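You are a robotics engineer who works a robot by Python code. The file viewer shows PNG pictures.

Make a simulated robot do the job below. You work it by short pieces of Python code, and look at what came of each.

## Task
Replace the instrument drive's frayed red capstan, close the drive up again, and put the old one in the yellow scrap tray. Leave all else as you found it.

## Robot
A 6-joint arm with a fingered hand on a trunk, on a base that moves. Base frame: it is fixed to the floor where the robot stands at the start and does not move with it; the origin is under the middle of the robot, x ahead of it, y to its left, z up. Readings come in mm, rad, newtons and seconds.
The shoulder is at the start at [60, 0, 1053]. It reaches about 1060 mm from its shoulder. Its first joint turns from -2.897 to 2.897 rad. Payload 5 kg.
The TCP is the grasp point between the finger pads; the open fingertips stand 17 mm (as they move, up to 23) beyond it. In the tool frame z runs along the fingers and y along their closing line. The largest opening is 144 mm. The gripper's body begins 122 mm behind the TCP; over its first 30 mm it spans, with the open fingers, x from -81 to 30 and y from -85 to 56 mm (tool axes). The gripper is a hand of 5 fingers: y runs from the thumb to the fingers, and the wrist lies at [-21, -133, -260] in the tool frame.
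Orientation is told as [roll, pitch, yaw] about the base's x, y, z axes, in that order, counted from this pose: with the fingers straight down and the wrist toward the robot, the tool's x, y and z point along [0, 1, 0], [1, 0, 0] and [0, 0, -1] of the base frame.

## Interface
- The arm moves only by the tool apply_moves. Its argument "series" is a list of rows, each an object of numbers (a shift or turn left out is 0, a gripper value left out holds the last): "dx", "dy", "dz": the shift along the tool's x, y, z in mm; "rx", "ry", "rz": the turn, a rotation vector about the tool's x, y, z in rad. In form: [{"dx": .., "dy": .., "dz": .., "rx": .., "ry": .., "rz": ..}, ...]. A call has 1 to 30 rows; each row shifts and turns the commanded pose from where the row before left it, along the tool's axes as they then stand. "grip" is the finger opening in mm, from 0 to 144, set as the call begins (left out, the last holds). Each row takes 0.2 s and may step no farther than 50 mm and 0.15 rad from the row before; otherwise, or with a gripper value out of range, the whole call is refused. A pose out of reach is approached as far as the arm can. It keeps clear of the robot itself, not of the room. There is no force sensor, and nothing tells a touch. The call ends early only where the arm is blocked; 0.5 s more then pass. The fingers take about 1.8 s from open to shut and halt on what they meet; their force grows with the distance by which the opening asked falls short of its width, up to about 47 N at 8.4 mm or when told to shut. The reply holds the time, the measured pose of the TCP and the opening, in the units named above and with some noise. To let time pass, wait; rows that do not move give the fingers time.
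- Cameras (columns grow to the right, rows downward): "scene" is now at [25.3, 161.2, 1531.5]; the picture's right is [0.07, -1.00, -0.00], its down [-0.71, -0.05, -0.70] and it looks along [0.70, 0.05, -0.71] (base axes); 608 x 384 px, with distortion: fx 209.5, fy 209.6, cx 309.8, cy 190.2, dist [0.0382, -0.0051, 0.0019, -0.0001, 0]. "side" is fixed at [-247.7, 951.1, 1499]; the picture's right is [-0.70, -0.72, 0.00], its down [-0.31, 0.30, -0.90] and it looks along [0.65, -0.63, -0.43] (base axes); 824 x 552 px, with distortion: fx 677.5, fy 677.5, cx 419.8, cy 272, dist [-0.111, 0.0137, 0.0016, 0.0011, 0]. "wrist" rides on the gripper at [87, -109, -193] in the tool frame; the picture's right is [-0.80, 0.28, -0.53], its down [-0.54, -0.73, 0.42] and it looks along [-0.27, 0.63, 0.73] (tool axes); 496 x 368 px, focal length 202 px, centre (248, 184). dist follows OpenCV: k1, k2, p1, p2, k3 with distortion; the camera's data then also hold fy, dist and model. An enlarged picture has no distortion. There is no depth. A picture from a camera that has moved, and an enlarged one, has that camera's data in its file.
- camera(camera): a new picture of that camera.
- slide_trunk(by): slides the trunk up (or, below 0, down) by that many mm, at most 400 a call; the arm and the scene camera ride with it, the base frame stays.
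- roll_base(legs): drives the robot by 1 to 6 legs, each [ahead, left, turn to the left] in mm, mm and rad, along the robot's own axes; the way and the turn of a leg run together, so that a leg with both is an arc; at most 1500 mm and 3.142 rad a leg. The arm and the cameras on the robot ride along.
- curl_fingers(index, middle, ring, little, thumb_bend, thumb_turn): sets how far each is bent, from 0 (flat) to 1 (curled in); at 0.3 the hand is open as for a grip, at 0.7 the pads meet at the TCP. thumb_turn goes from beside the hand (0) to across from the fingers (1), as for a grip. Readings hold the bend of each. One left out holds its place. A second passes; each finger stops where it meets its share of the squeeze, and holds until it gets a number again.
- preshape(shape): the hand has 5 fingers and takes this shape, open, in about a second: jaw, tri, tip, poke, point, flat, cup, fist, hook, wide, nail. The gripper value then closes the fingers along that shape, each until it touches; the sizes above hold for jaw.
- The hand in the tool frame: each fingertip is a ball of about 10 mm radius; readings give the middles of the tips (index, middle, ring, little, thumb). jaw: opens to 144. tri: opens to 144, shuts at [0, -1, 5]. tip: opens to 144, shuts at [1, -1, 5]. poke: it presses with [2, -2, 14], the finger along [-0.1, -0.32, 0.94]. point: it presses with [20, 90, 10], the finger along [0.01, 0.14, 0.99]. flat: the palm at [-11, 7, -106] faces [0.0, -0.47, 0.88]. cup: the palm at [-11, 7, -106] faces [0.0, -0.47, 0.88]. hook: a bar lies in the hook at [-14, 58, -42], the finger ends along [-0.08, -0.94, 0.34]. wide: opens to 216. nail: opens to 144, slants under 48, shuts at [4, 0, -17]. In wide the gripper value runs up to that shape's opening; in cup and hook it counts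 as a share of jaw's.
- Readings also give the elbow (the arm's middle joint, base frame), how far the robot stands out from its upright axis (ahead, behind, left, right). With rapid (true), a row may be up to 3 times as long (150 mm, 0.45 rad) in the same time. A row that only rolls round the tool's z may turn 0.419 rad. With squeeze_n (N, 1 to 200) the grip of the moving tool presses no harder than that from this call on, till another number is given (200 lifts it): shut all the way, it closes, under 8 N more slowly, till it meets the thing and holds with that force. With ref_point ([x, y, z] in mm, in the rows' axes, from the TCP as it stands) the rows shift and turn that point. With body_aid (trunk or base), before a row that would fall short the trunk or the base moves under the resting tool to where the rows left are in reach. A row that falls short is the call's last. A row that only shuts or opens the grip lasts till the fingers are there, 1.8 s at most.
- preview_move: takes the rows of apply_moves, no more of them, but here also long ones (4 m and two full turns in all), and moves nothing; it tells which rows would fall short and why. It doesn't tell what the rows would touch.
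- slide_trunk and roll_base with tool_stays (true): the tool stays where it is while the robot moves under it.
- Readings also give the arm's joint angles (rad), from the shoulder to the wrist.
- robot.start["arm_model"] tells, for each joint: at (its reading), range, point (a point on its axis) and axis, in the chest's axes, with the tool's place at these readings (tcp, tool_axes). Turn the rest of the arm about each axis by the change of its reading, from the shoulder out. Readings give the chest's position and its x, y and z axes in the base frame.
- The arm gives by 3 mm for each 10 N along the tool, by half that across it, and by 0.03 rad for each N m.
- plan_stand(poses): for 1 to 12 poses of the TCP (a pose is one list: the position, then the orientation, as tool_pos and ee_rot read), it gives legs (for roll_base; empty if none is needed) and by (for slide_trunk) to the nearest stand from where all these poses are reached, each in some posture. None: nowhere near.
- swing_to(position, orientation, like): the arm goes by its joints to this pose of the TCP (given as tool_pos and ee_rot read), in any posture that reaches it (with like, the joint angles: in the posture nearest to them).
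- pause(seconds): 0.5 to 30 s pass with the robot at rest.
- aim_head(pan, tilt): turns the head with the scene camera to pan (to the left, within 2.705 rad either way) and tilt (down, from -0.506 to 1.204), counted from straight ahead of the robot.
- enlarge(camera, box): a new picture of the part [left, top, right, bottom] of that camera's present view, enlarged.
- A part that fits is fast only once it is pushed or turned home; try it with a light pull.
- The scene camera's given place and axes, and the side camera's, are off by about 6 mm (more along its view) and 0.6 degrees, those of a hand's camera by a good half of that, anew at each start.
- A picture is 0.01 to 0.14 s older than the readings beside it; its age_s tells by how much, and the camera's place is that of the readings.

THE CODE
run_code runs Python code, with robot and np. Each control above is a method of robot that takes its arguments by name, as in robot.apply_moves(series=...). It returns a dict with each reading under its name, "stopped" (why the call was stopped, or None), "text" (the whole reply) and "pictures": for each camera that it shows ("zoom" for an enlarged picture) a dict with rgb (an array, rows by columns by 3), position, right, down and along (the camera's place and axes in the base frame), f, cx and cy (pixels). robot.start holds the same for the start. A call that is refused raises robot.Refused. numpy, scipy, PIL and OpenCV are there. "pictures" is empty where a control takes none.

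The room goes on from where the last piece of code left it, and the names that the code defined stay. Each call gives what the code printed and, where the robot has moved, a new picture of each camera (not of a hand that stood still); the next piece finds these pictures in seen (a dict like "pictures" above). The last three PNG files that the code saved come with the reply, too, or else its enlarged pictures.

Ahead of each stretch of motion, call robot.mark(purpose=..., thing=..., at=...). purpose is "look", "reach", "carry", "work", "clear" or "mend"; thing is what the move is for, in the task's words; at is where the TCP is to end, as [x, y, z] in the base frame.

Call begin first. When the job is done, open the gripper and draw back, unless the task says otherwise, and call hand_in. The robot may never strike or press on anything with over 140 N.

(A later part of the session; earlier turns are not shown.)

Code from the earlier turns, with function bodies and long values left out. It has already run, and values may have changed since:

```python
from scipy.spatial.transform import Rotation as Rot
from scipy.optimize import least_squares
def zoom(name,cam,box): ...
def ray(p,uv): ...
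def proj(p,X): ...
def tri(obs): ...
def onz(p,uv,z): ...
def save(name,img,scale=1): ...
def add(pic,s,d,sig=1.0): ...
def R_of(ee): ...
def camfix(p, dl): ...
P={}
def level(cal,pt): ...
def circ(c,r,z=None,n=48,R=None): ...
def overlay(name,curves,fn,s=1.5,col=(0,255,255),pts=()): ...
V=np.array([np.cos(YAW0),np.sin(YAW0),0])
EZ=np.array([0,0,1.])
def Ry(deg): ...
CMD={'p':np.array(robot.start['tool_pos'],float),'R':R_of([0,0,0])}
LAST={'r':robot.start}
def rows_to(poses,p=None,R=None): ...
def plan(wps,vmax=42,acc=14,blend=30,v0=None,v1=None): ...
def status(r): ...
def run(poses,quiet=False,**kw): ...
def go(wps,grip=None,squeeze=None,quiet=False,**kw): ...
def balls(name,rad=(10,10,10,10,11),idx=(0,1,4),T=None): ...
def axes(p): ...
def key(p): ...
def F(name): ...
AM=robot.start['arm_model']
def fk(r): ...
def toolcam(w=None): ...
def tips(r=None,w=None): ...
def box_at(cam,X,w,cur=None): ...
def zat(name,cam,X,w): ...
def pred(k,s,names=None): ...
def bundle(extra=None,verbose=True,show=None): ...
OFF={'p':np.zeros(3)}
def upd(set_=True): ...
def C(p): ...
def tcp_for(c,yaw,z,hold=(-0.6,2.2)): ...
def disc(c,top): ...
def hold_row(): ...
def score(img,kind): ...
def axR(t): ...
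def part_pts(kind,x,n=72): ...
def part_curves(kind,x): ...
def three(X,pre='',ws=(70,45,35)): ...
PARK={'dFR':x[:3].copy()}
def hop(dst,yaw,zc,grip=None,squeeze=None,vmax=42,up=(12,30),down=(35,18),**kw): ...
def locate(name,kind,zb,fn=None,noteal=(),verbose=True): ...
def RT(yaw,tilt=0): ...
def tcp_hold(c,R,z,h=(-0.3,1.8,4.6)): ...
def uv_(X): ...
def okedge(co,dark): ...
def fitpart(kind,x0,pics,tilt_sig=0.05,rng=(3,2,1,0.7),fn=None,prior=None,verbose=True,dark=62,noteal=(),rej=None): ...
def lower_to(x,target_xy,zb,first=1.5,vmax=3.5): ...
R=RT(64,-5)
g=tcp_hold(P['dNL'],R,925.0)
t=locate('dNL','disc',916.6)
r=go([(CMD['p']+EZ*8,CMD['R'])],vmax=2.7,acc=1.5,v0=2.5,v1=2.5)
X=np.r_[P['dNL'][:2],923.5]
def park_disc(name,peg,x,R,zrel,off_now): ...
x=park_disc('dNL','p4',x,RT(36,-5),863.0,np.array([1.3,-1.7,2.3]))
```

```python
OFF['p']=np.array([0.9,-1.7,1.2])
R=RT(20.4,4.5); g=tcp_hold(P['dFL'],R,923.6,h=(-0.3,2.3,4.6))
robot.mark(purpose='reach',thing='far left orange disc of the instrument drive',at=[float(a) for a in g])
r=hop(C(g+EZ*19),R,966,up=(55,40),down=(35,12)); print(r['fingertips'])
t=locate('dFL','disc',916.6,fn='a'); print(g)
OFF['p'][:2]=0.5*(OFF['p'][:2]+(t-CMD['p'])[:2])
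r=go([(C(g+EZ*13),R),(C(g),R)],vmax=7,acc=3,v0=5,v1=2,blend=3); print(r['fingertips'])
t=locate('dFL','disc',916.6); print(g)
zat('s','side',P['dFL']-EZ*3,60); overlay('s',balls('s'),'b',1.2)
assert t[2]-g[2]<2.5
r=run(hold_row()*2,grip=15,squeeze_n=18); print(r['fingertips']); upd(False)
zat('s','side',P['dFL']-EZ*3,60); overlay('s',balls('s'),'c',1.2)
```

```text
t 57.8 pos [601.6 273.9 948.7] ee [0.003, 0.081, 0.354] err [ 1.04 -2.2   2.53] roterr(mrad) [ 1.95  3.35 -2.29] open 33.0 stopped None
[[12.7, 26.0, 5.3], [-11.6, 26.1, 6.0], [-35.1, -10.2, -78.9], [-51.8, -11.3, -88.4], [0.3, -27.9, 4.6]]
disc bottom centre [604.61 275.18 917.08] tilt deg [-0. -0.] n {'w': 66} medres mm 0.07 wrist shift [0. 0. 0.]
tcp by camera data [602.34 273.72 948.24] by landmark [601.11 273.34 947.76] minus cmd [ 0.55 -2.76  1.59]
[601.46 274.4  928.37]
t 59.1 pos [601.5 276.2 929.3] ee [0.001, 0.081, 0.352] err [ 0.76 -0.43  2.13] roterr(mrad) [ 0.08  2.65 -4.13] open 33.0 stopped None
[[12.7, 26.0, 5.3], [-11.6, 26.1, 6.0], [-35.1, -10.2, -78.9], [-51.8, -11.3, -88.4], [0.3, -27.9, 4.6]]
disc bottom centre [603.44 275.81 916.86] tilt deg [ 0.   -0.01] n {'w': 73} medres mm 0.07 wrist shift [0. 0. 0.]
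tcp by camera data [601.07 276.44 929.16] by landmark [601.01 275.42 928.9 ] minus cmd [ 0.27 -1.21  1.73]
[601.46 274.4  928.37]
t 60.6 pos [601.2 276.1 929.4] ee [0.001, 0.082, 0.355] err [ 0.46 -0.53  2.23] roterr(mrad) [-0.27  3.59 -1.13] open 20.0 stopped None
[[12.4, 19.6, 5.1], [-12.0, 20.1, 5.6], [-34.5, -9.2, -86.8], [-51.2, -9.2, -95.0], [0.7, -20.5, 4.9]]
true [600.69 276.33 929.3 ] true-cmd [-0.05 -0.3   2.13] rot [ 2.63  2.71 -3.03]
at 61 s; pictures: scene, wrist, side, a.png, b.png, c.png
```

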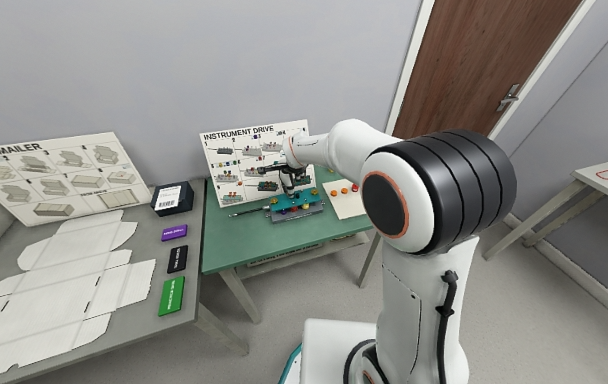

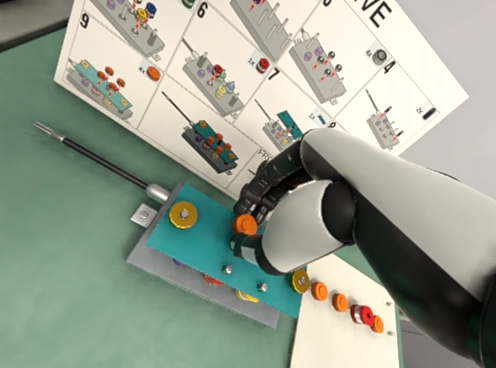

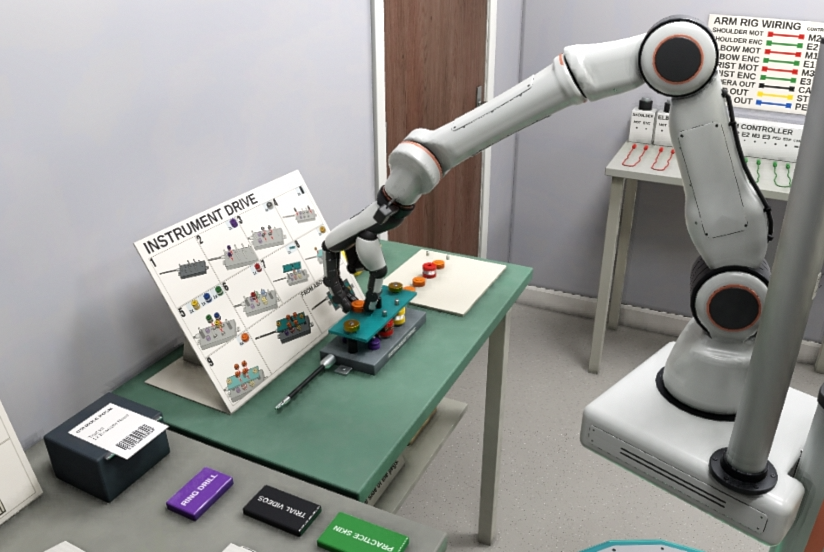

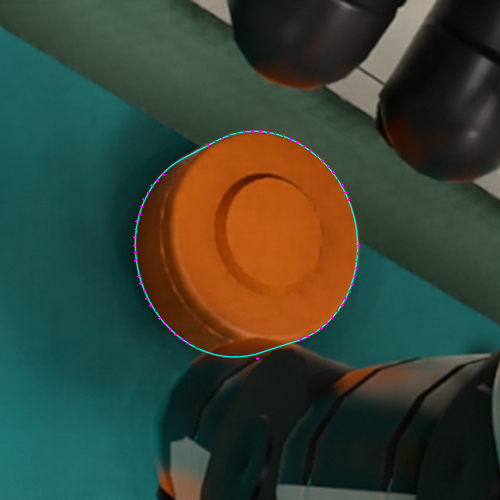

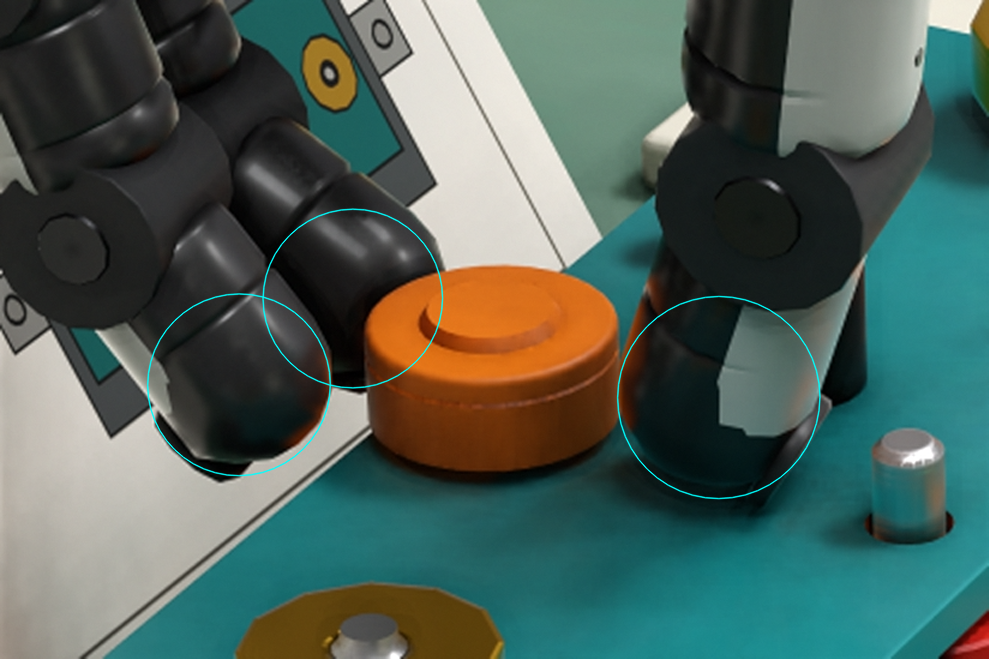

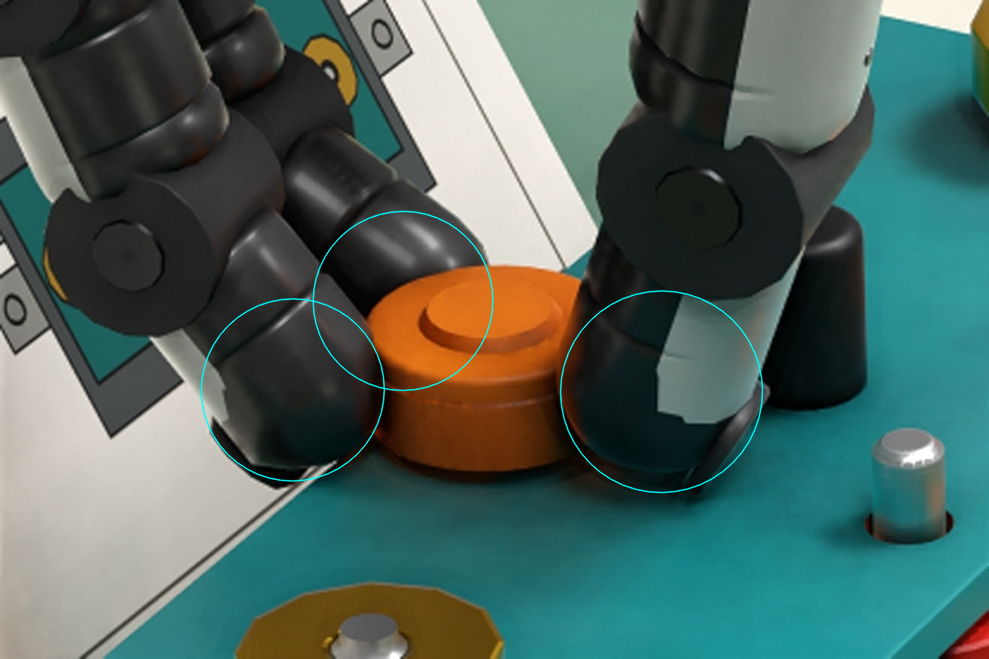

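```python
robot.mark(purpose='work',thing='pull the far left orange disc off its shaft',at=[float(a) for a in CMD['p']+EZ*20])
r=go([(CMD['p']+EZ*8.5-V*0.7,CMD['R'])],vmax=2.9,acc=1.5,v0=2.9,v1=2.9); print(r['fingertips']); upd(False)
X=np.r_[P['dFL'][:2],922.5]
x=fitpart('disc',X,three(X+EZ*5),fn='c',rng=(5,3,2,1,0.7))
zat('s','side',P['dFL']-EZ*3,60); overlay('s',[],'b',1.2)
```

```text
t 61.7 pos [602.9 275.9 939.9] ee [0.001, 0.072, 0.354] err [ 2.82 -0.49  4.23] roterr(mrad) [ 3.21 -5.79 -2.12] open 16.4 stopped None
[[10.8, 12.6, 3.8], [-13.0, 18.5, 5.0], [-36.7, -7.3, -92.8], [-53.1, -8.2, -100.1], [0.9, -9.2, 0.8]]
true [603.52 276.39 941.88] true-cmd [3.44 0.   6.21] rot [ 4.31 -4.59 -3.66]
disc bottom centre [603.67 275.01 917.16] tilt deg [ 0.93 -2.86] n {'w': 17, 's': 17, 'c': 35} medres mm 0.09 wrist shift [0.9  0.14 0.43]
at 62 s; pictures: scene, wrist, side, c.png, b.png
```

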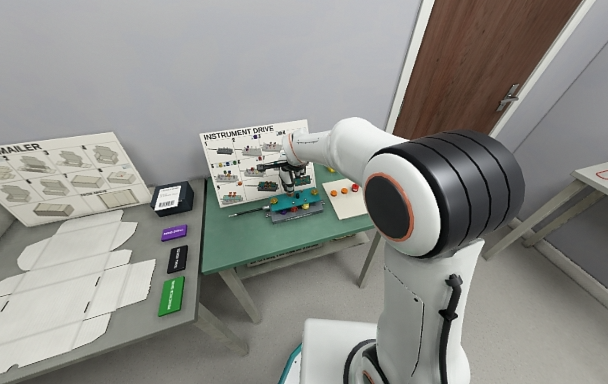

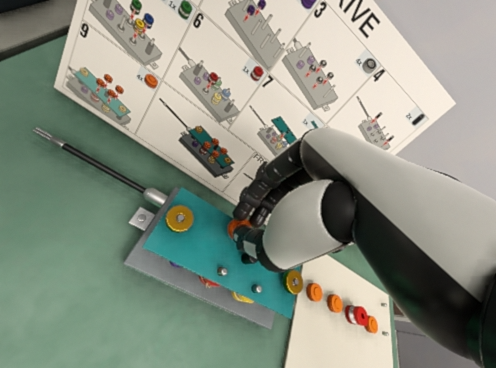

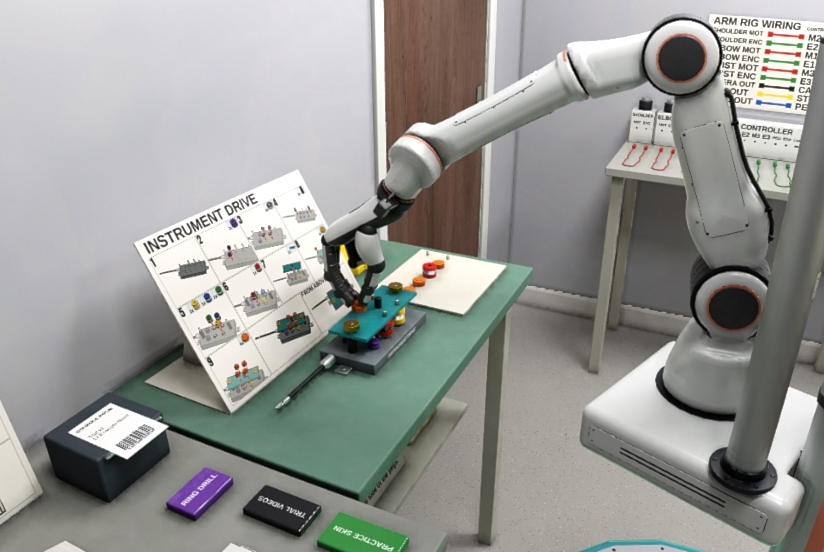

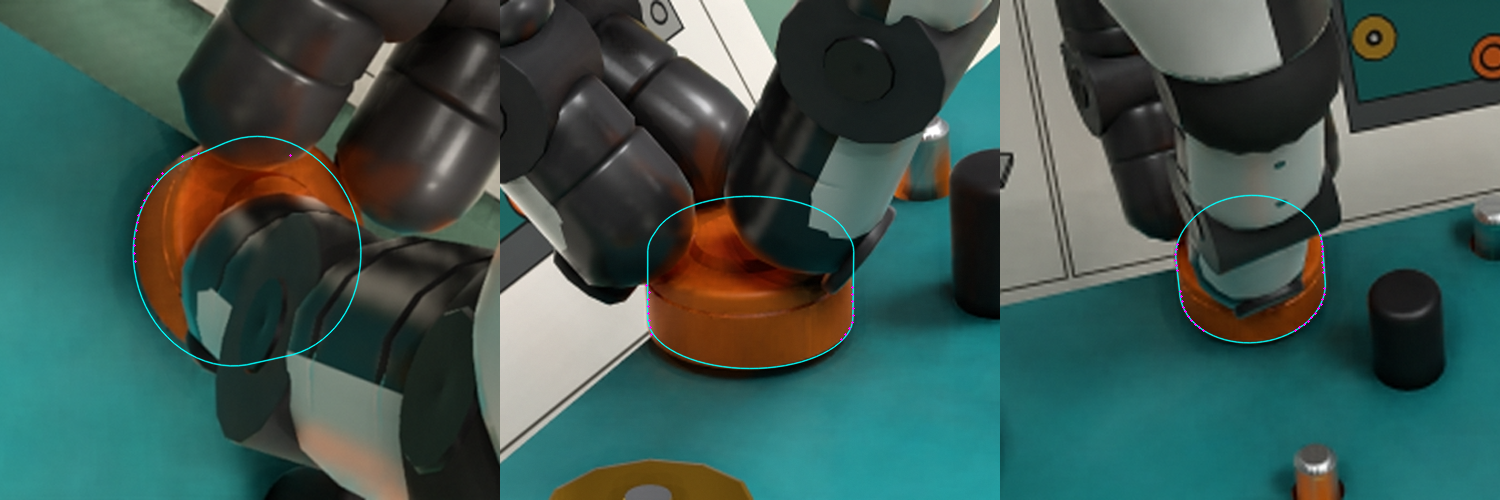

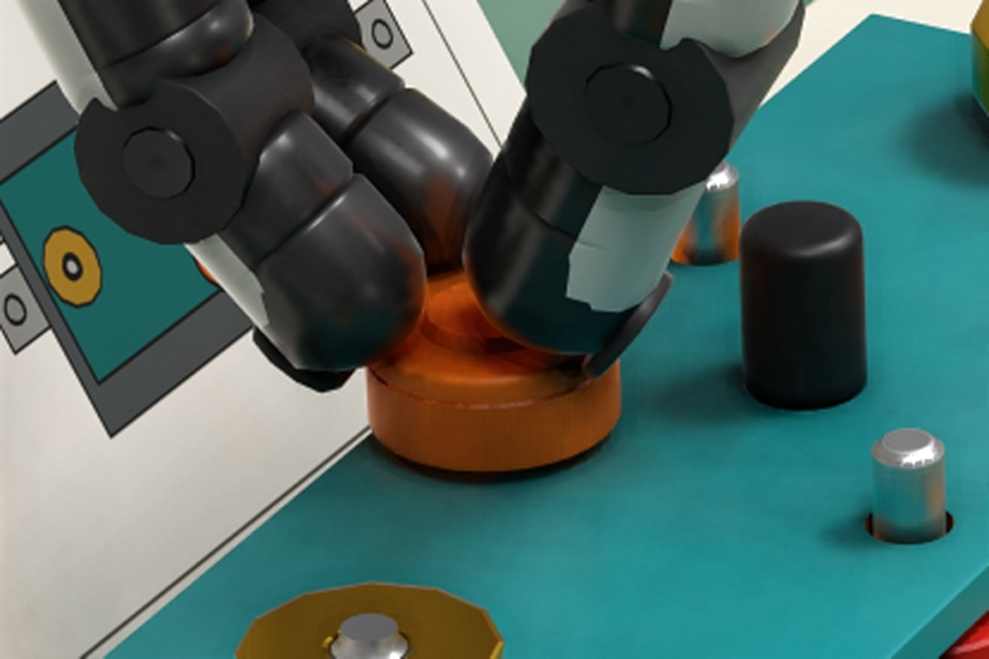

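```python
for yw in (145,155,170):
    R=RT(yw,-5); g=tcp_hold(P['dFL'],R,925.0)
    ps=[(np.r_[CMD['p'][:2],955],CMD['R'])]+[(np.r_[g[:2],958],RT(a,-2)) for a in np.linspace(40,yw,6)]+[(g,R)]
    r=robot.preview_move(series=rows_to(ps)); print(yw,r['text'][:600])
print(LAST['r']['text'])
```

```text
145 would fall short: row 8 (row 8: joint 6 at its end (1 is at the shoulder); short by 28.0 mm and 0.07 rad; another posture of the arm reaches the last pose; with body_aid the robot looks for a place from which the rows are in reach)
fingertips at the last pose, as now bent (base frame): [[589.0, 271.0, 928.0], [598.0, 294.0, 927.0], [639.0, 294.0, 1023.0], [650.0, 307.0, 1030.0], [613.0, 266.0, 929.0]]
155 would fall short: row 7, 8 (row 7: joint 6 at its end (1 is at the shoulder); short by 1.0 mm and 0.192 rad; another posture of the arm reaches the last pose; with body_aid the robot looks for a place from which the rows are in reach)
fingertips at the last pose, as now bent (base frame): [[589.0, 269.0, 928.0], [595.0, 292.0, 927.0], [635.0, 299.0, 1023.0], [644.0, 314.0, 1029.0], [615.0, 268.0, 929.0]]
170 would fall short: row 7, 8 (row 7: joint 6 at its end (1 is at the shoulder); short by 2.0 mm and 0.454 rad; the last pose is in reach with the trunk moved by 50.0 mm; with body_aid the robot looks for a place from which the rows are in reach)
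fingertips at the last pose, as now bent (base frame): [[591.0, 265.0, 928.0], [590.0, 289.0, 927.0], [627.0, 306.0, 1023.0], [632.0, 323.0, 1029.0], [616.0, 271.0, 929.0]]
t: 61.7
tool_pos: [602.9, 275.9, 939.9]
ee_rot: [0.001, 0.072, 0.354]
opening: 16.4
shape: tri
bend: [0.7, 0.66, 1.0, 1.0, 0.66, 1.0]
fingertips: [[10.8, 12.6, 3.8], [-13.0, 18.5, 5.0], [-36.7, -7.3, -92.8], [-53.1, -8.2, -100.1], [0.9, -9.2, 0.8]]
joint angles: [-0.452, 0.236, 0.0, 1.878, -0.251, 0.532, 0.052]
elbow: [167.6, 53.5, 1386.8]
joints allow a turn about the tool's z of: [2.443, 0.0]
trunk travel left (down, up): [-462.0, 128.0]
robot x, y, heading: [-0.8, -3.0, -0.001]
stands out: [684.0, 319.0, 338.0, 319.0]
chest position: [1.3, 0.5, 1052.6]
chest axes: [[1.0, -0.0001, -0.0011], [0.0001, 1.0, -0.001], [0.0011, 0.001, 1.0]]
head pan, tilt: [0.065, 0.794]
at 62 s; pictures: scene, wrist, side
```

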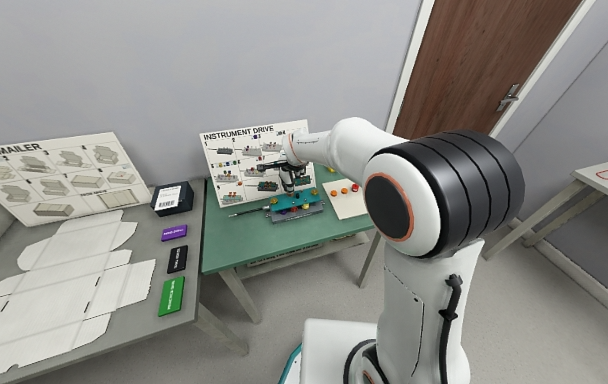

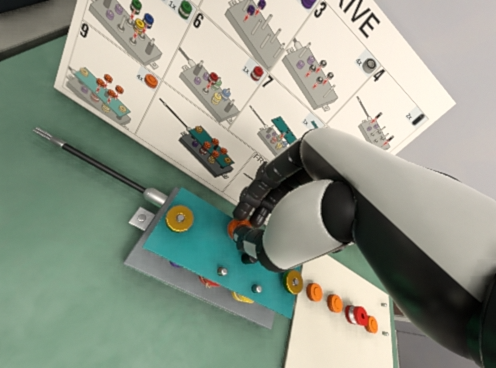

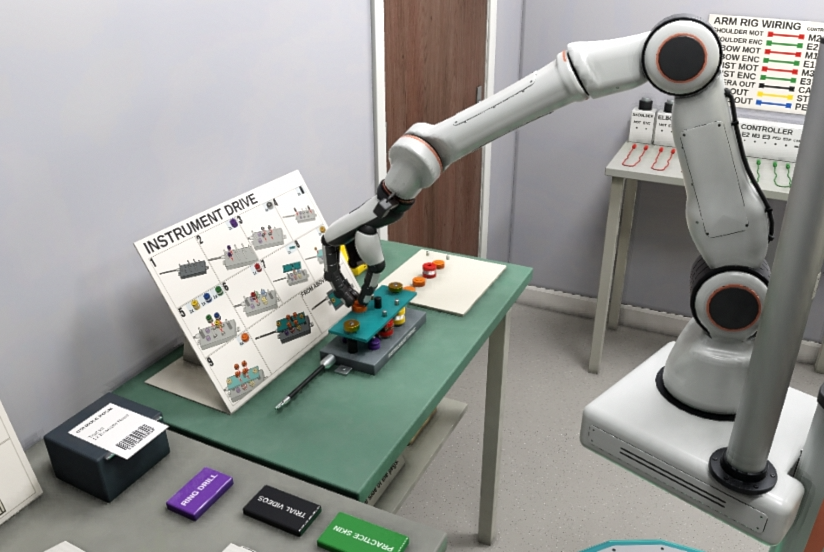

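```python
IDX=[0,1,3,4,5,6]
def fkq(q6):
    q=np.zeros(7); q[IDX]=q6; q=q-np.array(AM['at']); p=np.array(AM['tcp'],float); R=np.array(AM['tool_axes'],float).T; J={}
    for i in range(6,-1,-1):
        a=np.array(AM['axis'][i],float)
        if not a.any(): continue
        M=Rot.from_rotvec(a/np.linalg.norm(a)*q[i]).as_matrix(); c=np.array(AM['point'][i]); p=c+M@(p-c); R=M@R
        J={k:c+M@(v-c) for k,v in J.items()}; J[i]=c
    return p,R,J
def ik(p,R,q0,chest=(0.8,0.5,1052.5)):
    def f(q):
        a,B,_=fkq(q); return np.r_[a+chest-p,300*Rot.from_matrix(B@R.T).as_rotvec()]
    s=least_squares(f,q0); return s.x,np.linalg.norm(s.fun)
q0=np.array(LAST['r']['joint angles'])[IDX]
for ch in [(0,0,0),(0,0,125),(0,0,-150),(0,-150,0),(0,-250,0),(100,-150,0),(150,0,0),(-100,0,0)]:
    q=q0.copy(); out=[]
    for yw in range(30,161,5):
        R=RT(yw,-5); g=tcp_hold(P['dFL'],R,925.0); q,e=ik(g,R,q,np.array([0.8,0.5,1052.5])+ch)
        if yw in(100,140,155): out.append((yw,q.round(2).tolist(),round(e,1)))
    print(ch,out)
print(AM['range'])
```

```text
(0, 0, 0) [(100, [-0.2, 0.56, 1.49, 0.39, 1.42, -2.29], np.float64(0.0)), (140, [-0.27, 0.88, 0.96, -0.16, 2.16, -2.96], np.float64(0.0)), (155, [-0.32, 1.01, 0.74, -0.48, 2.51, -3.33], np.float64(0.0))]
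(0, 0, 125) [(100, [-0.2, 0.74, 1.54, -1.92, -1.23, 1.41], np.float64(0.0)), (140, [-0.27, 1.01, 1.04, -1.95, -1.9, 1.43], np.float64(0.0)), (155, [-0.32, 1.12, 0.83, -1.9, -2.17, 1.46], np.float64(0.0))]
(0, 0, -150) [(100, [-0.2, 0.46, 1.27, 0.21, 1.72, -2.18], np.float64(0.0)), (140, [-0.27, 0.89, 0.58, -0.56, 2.79, -3.2], np.float64(0.0)), (155, [-0.31, 0.87, 0.61, -0.99, 3.14, -3.77], np.float64(24.4))]
(0, -150, 0) [(100, [-0.43, 0.7, 1.27, 0.44, 1.31, -2.03], np.float64(0.0)), (140, [-0.46, 1.26, 0.28, -0.19, 2.37, -2.75], np.float64(0.0)), (155, [-0.49, 1.3, 0.21, -0.45, 2.63, -3.13], np.float64(24.3))]
(0, -250, 0) [(100, [-0.56, 0.86, 0.99, 0.4, 1.3, -1.84], np.float64(0.0)), (140, [-0.57, 1.3, 0.21, -0.03, 2.16, -2.52], np.float64(35.6)), (155, [-0.59, 1.3, 0.21, -0.19, 2.33, -2.83], np.float64(62.3))]
(100, -150, 0) [(100, [-0.51, 0.45, 1.66, 0.57, 1.13, -2.04], np.float64(0.0)), (140, [-0.53, 0.76, 1.17, 0.1, 1.84, -2.64], np.float64(0.0)), (155, [-0.56, 0.88, 0.96, -0.13, 2.14, -2.92], np.float64(0.0))]
(150, 0, 0) [(100, [-0.27, 0.19, 2.02, 0.54, 1.23, -2.32], np.float64(0.0)), (140, [-0.34, 0.45, 1.66, 0.07, 1.78, -2.86], np.float64(0.0)), (155, [-0.39, 0.53, 1.55, -0.13, 1.97, -3.08], np.float64(0.0))]
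(-100, 0, 0) [(100, [-0.18, 0.87, 0.97, 0.26, 1.64, -2.25], np.float64(0.0)), (140, [-0.23, 1.3, 0.21, -0.41, 2.59, -3.1], np.float64(31.4)), (155, [-0.27, 1.29, 0.21, -0.74, 2.85, -3.55], np.float64(52.1))]
[[-2.86234, 2.86234], [-1.46608, 2.05949], [0.0, 0.0], [0.03491, 2.56563], [-2.86234, 2.86234], [-2.86234, 2.86234], [-3.00197, 3.00197]]
at 62 s; pictures: none, as the robot has not moved
```

```python
R=RT(20.4,5); g=tcp_hold(P['dFL'],R,923.0,h=(-1.0,2.3,4.6)); OFF['p']=np.array([0.4,-1.5,1.4])
robot.mark(purpose='mend',thing='grip anew the far left orange disc, which slipped',at=[float(a) for a in g])
r=run(hold_row(),grip=33,squeeze_n=22); print(r['fingertips'])
r=go([(C(g),R)],vmax=4,acc=2,v0=3,v1=2); print(r['fingertips'])
t=locate('dFL','disc',916.6); print(g)
r=robot.curl_fingers(index=0.67,middle=0.67,thumb_bend=0.645); LAST['r']=r; status(r); print(r['fingertips'],r['bend']); upd(False)
zat('s','side',P['dFL']-EZ*3,60); overlay('s',balls('s'),'a',1.2)
zat('w','wrist',P['dFL']-EZ*3,80); overlay('w',balls('w'),'b',1.6)
```

```text
t 62.9 pos [600.6 276.  936.7] ee [0.002, 0.081, 0.354] err [ 0.52 -0.39  1.03] roterr(mrad) [ 1.01  3.   -2.21] open 34.1 stopped None
[[11.7, 26.8, 4.9], [-13.0, 25.3, 5.7], [-35.0, -10.2, -79.2], [-51.7, -11.7, -87.8], [0.2, -28.0, 3.7]]
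t 63.9 pos [601.5 276.  928.1] ee [0.004, 0.091, 0.354] err [ 0.64 -0.57  1.72] roterr(mrad) [ 2.44  4.89 -2.4 ] open 34.1 stopped None
[[11.7, 26.8, 4.9], [-13.0, 25.3, 5.7], [-35.0, -10.2, -79.2], [-51.7, -11.7, -87.8], [0.2, -28.0, 3.7]]
disc bottom centre [604.01 276.12 917.11] tilt deg [-0.   -0.01] n {'w': 66} medres mm 0.08 wrist shift [0. 0. 0.]
tcp by camera data [601.93 276.73 928.95] by landmark [601.3  275.4  928.45] minus cmd [ 0.44 -1.17  2.06]
[601.26 275.07 927.78]
t 65.2 pos [604.2 276.2 930.2] ee [0.003, 0.083, 0.358] err [ 3.34 -0.37  3.82] roterr(mrad) [ 4.29 -2.95  1.7 ] open 28.0 stopped None
[[8.9, 18.7, 6.7], [-15.4, 15.9, 5.9], [-35.0, -10.2, -79.2], [-51.7, -11.7, -87.8], [1.4, -24.9, 5.3]] [0.64, 0.66, 0.95, 0.96, 0.65, 1.0]
true [603.53 277.45 929.76] true-cmd [2.67 0.88 3.38] rot [ 6.02 -3.64 -0.88]
at 65 s; pictures: scene, wrist, side, a.png, b.png
```

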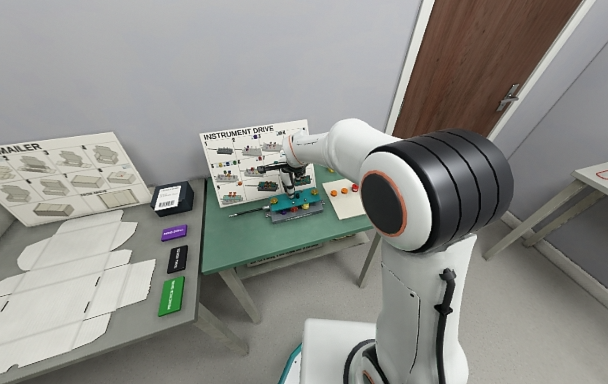

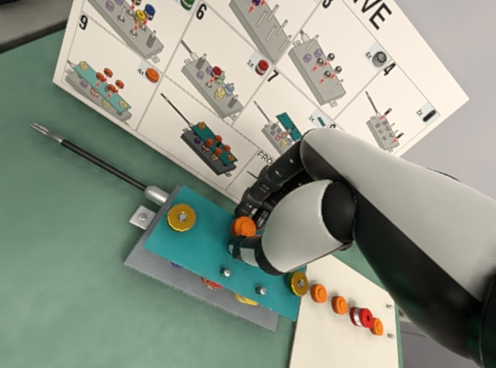

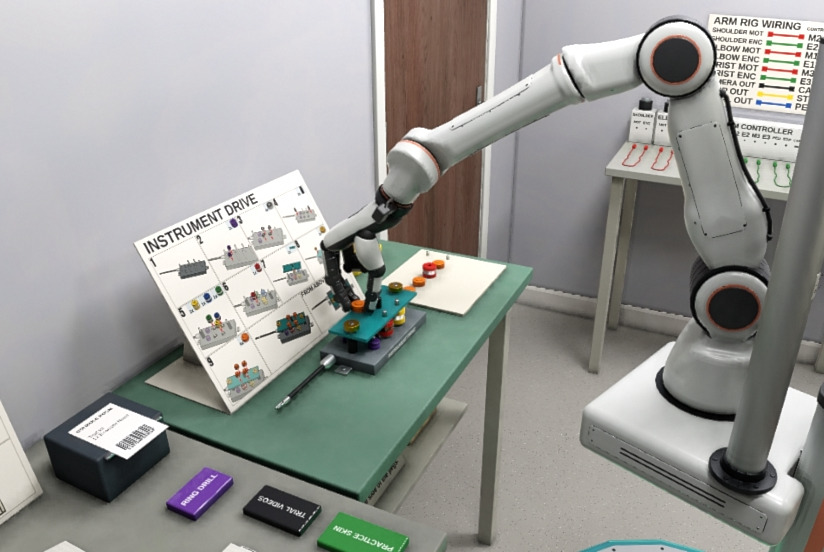

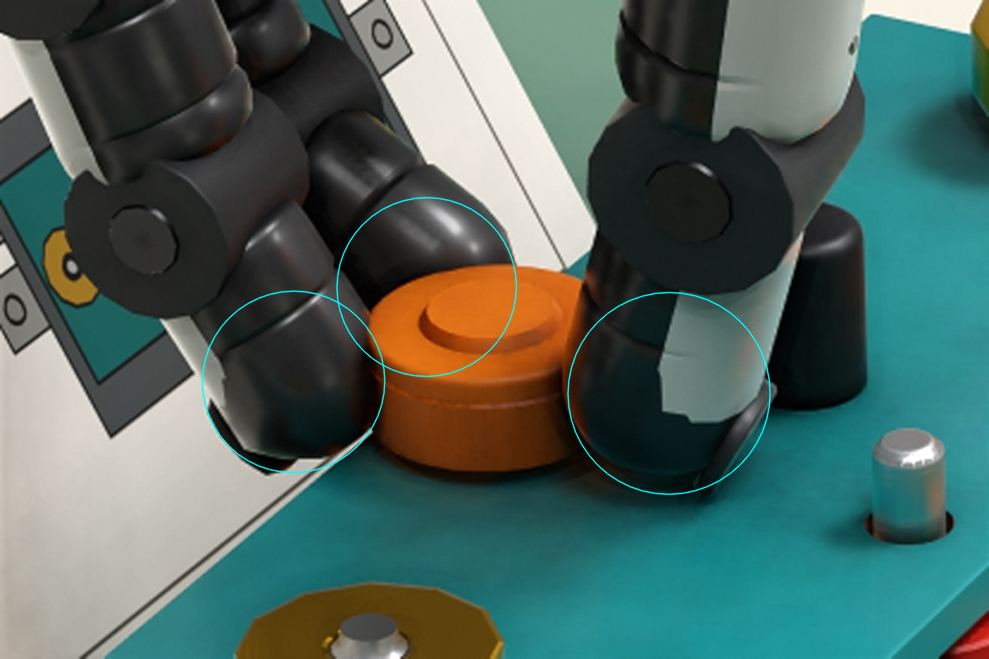

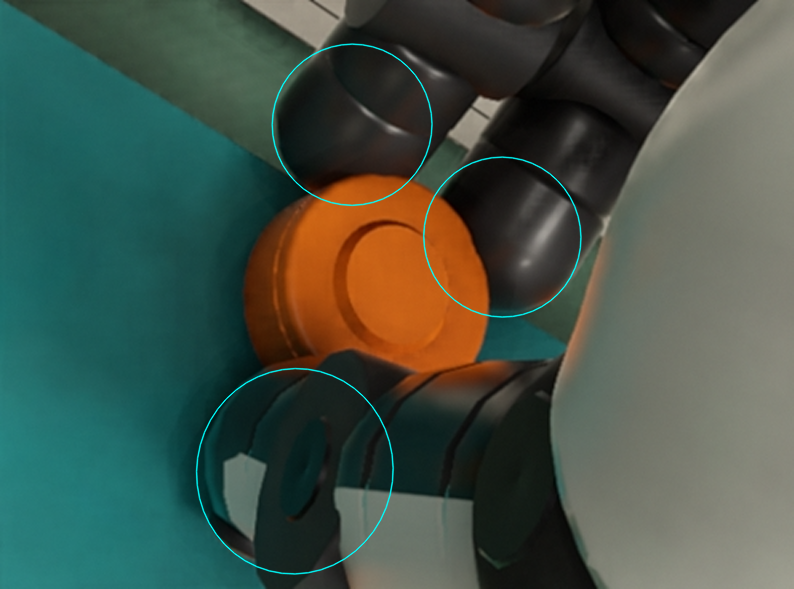

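```python
robot.mark(purpose='work',thing='pull the far left orange disc off its shaft',at=[float(a) for a in CMD['p']+EZ*20])
r=go([(CMD['p']+EZ*6,CMD['R'])],vmax=2,acc=1.5,v0=2,v1=2); print(r['fingertips'],r['bend']); upd(False)
X=np.r_[P['dFL'][:2],919]
x=fitpart('disc',X,three(X+EZ*5),fn='a',rng=(4,3,2,1,0.7))
zat('s','side',P['dFL']-EZ*3,60); overlay('s',[],'b',1.2)
```

```text
t 66.5 pos [603.3 276.1 931.6] ee [0.004, 0.09, 0.356] err [ 2.44 -0.47 -0.78] roterr(mrad) [ 2.78  3.95 -0.4 ] open 27.6 stopped None
[[9.9, 18.0, 6.4], [-14.1, 16.8, 5.9], [-35.0, -10.2, -79.2], [-51.7, -11.7, -87.8], [1.1, -22.0, 5.3]] [0.64, 0.65, 0.95, 0.96, 0.65, 1.0]
true [602.97 276.12 932.2 ] true-cmd [ 2.11 -0.45 -0.19] rot [ 1.59  1.37 -3.82]
disc bottom centre [603.58 274.97 916.59] tilt deg [-0.78 -0.61] n {'w': 33, 's': 12, 'c': 9} medres mm 0.08 wrist shift [0.15 0.46 0.49]
at 66 s; pictures: scene, wrist, side, a.png, b.png
```

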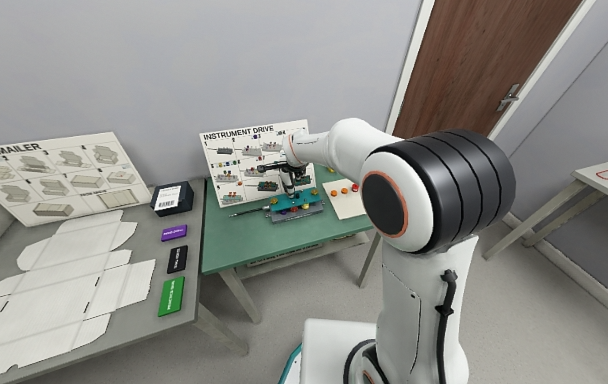

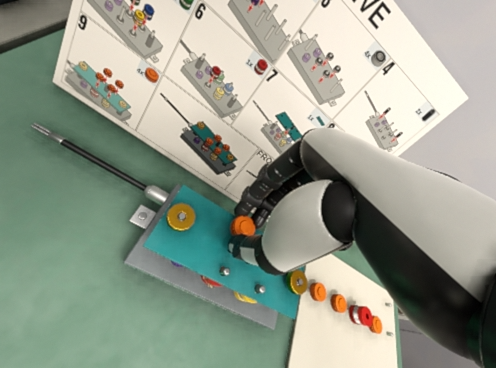

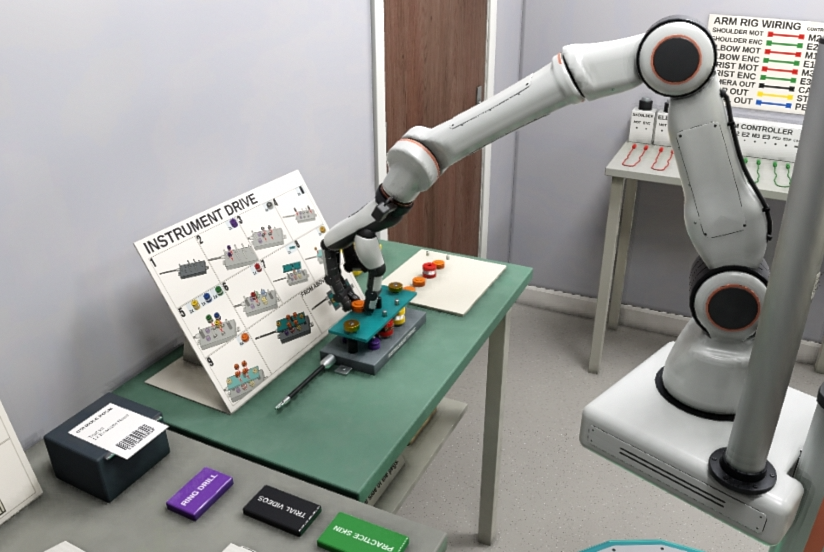

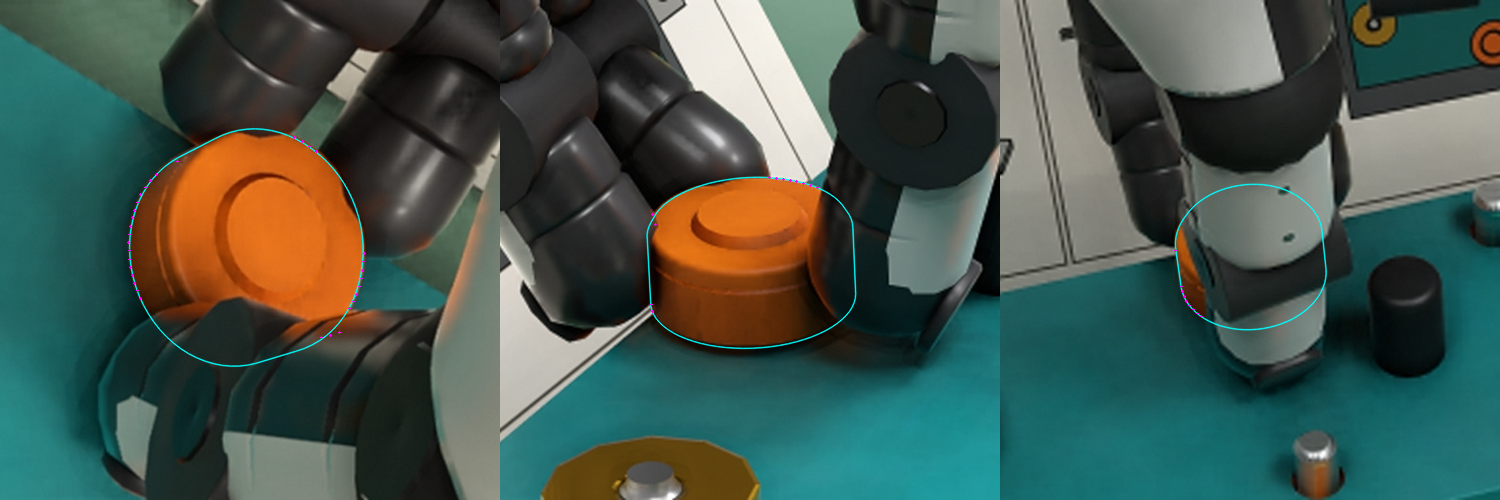

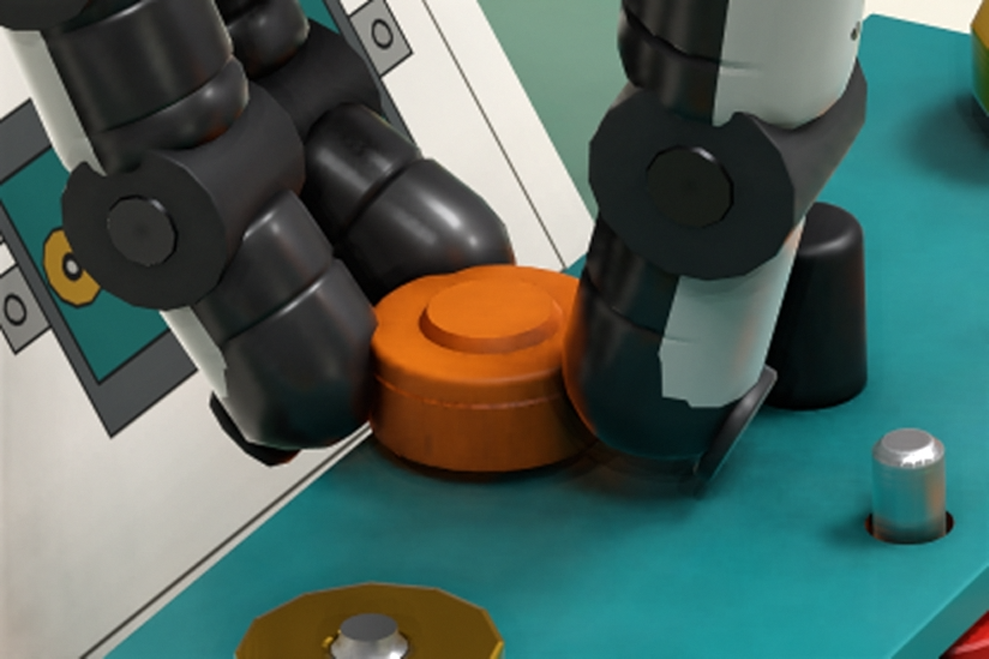

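```python
r=go([(CMD['p']+EZ*3.5,CMD['R'])],vmax=2,acc=1.5,v0=2,v1=2); print(r['fingertips'],r['bend']); upd(False)
X=np.r_[P['dFL'][:2],920]
x=fitpart('disc',X,three(X+EZ*5),fn='a',rng=(4,3,2,1,0.7))
zat('s','side',P['dFL']-EZ*3,60); overlay('s',[],'b',1.2)
```

```text
t 67.4 pos [604.2 276.3 938.3] ee [0.004, 0.084, 0.353] err [ 3.34 -0.27  2.42] roterr(mrad) [ 4.87 -1.68 -3.39] open 22.7 stopped None
[[9.8, 16.3, 6.9], [-15.0, 15.1, 5.6], [-35.0, -10.2, -79.2], [-51.7, -11.7, -87.8], [0.7, -18.5, 4.4]] [0.65, 0.68, 0.95, 0.96, 0.66, 1.0]
true [602.9  276.56 938.89] true-cmd [ 2.04 -0.01  3.01] rot [ 5.21 -1.81 -2.05]
disc bottom centre [603.43 275.07 916.76] tilt deg [-0.02 -0.68] n {'w': 35, 's': 19, 'c': 21} medres mm 0.09 wrist shift [-0.34  0.07  0.12]
at 67 s; pictures: scene, wrist, side, a.png, b.png
```

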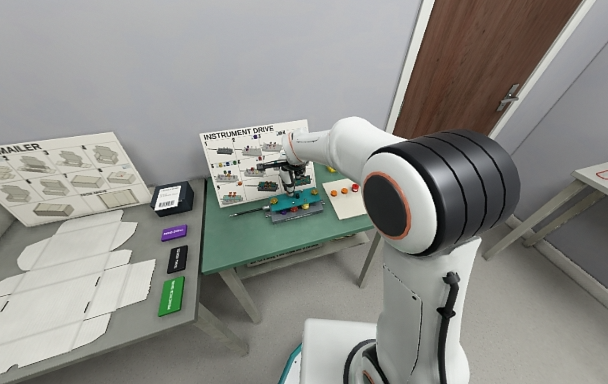

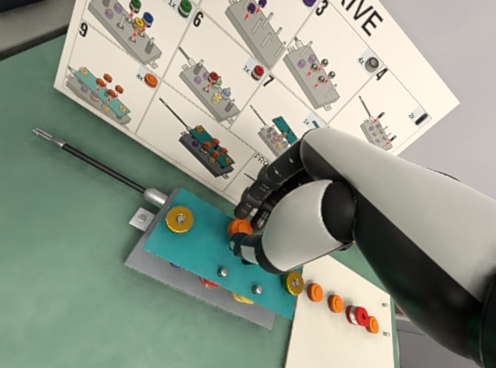

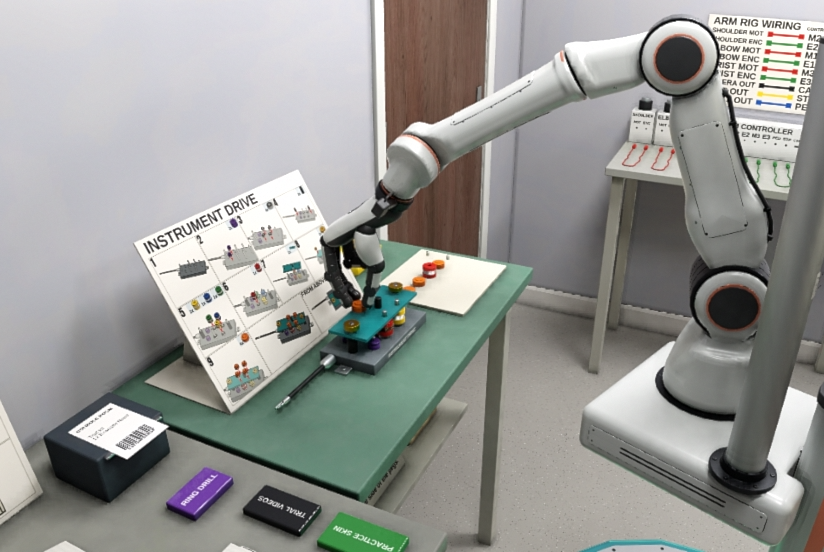

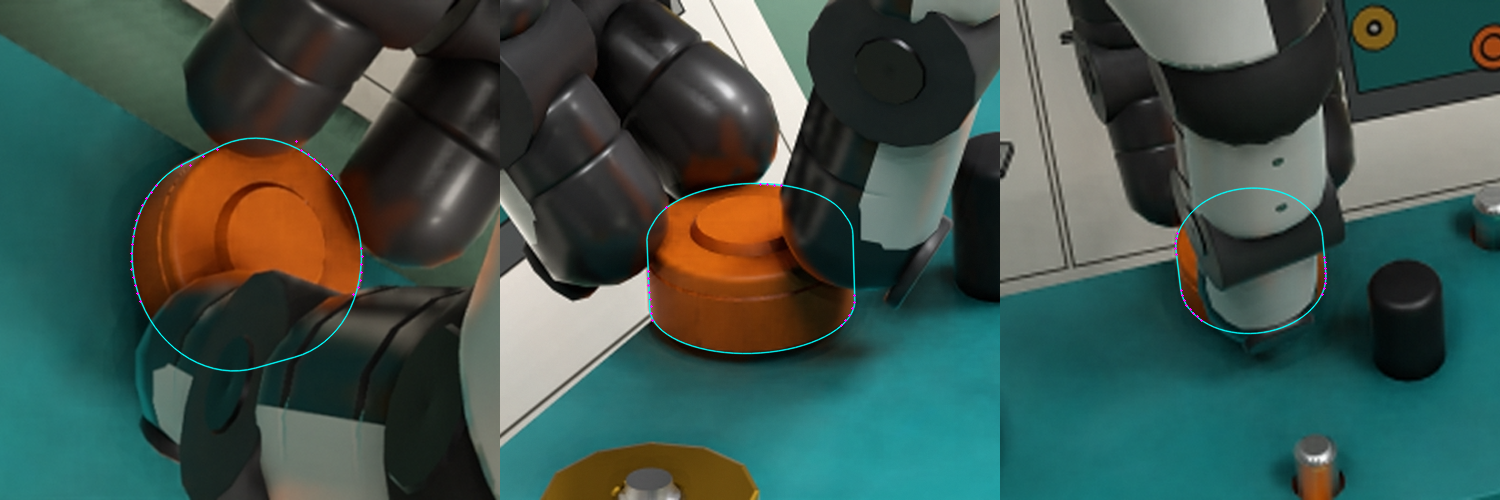

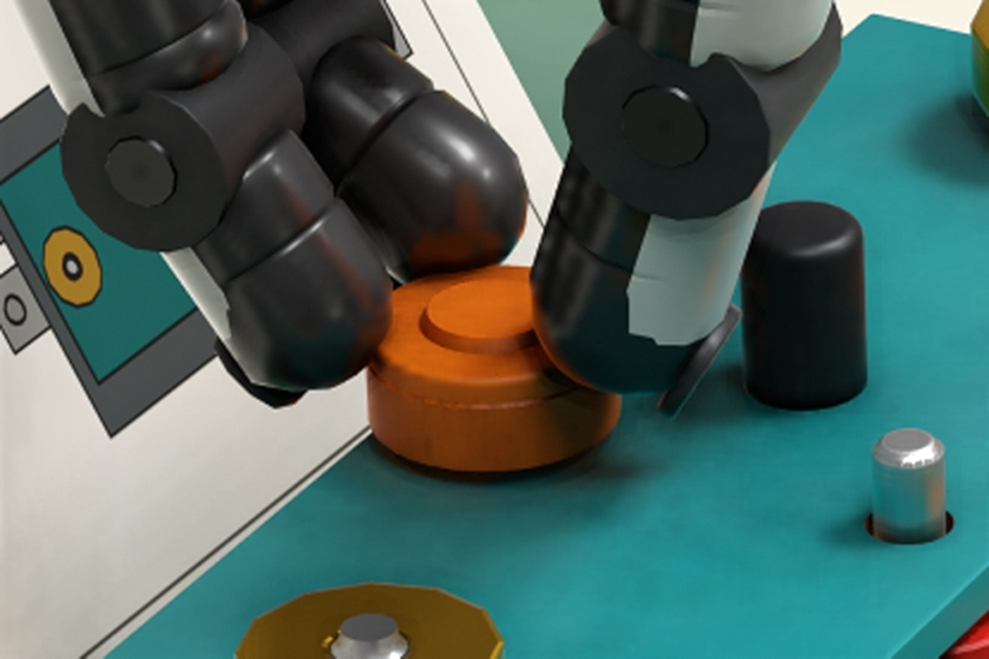

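```python
R=RT(20.4,5.5); g=tcp_hold(P['dFL'],R,923.0,h=(-0.3,2.0,4.6)); OFF['p']=np.array([0.4,-1.3,1.6])
robot.mark(purpose='mend',thing='grip anew the far left orange disc, which slipped',at=[float(a) for a in g])
r=run(hold_row(),grip=32,squeeze_n=38); print(r['fingertips'])
r=go([(C(g),R)],vmax=4,acc=2,v0=3,v1=2); print(r['fingertips'])
t=locate('dFL','disc',916.6); print(g)
zat('s','side',P['dFL']-EZ*3,60); overlay('s',[],'a',1.2)
r=run(hold_row(),grip=0,squeeze_n=38); print(r['fingertips'],r['bend']); upd(False)
zat('s','side',P['dFL']-EZ*3,60); overlay('s',[],'b',1.2)
```

```text
t 68.7 pos [599.9 276.  936.7] ee [0.003, 0.091, 0.354] err [-0.96 -0.57  0.82] roterr(mrad) [ 1.5   4.54 -2.31] open 33.5 stopped None
[[12.9, 26.9, 4.9], [-13.2, 27.2, 5.0], [-35.0, -10.2, -79.2], [-51.7, -11.7, -87.8], [0.1, -27.6, 3.6]]
t 69.8 pos [603.6 275.  929.2] ee [-0.004, 0.095, 0.352] err [ 2.18 -0.83  3.03] roterr(mrad) [-3.39 -2.31 -3.67] open 33.6 stopped None
[[13.2, 26.5, 5.4], [-12.0, 26.0, 5.4], [-35.0, -10.2, -79.2], [-51.7, -11.7, -87.8], [0.1, -27.6, 3.6]]
disc bottom centre [604.49 275.35 917.05] tilt deg [-0.   -0.01] n {'w': 64} medres mm 0.1 wrist shift [0. 0. 0.]
tcp by camera data [603.16 274.82 928.98] by landmark [602.05 274.26 928.53] minus cmd [ 0.62 -1.57  2.36]
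[601.82 274.53 927.77]
t 71.3 pos [601.3 275.  928.2] ee [-0.006, 0.092, 0.352] err [-0.12 -0.83  2.03] roterr(mrad) [-4.22 -5.82 -3.48] open 18.6 stopped None
[[13.5, 18.0, 5.6], [-12.0, 18.9, 4.0], [-35.2, -9.0, -86.7], [-51.3, -9.6, -95.1], [-0.3, -19.0, 2.9]] [0.66, 0.65, 0.99, 1.0, 0.64, 1.0]
true [601.49 274.75 928.53] true-cmd [ 0.07 -1.08  2.36] rot [-4.36 -6.64 -2.57]
at 71 s; pictures: scene, wrist, side, a.png, b.png
```

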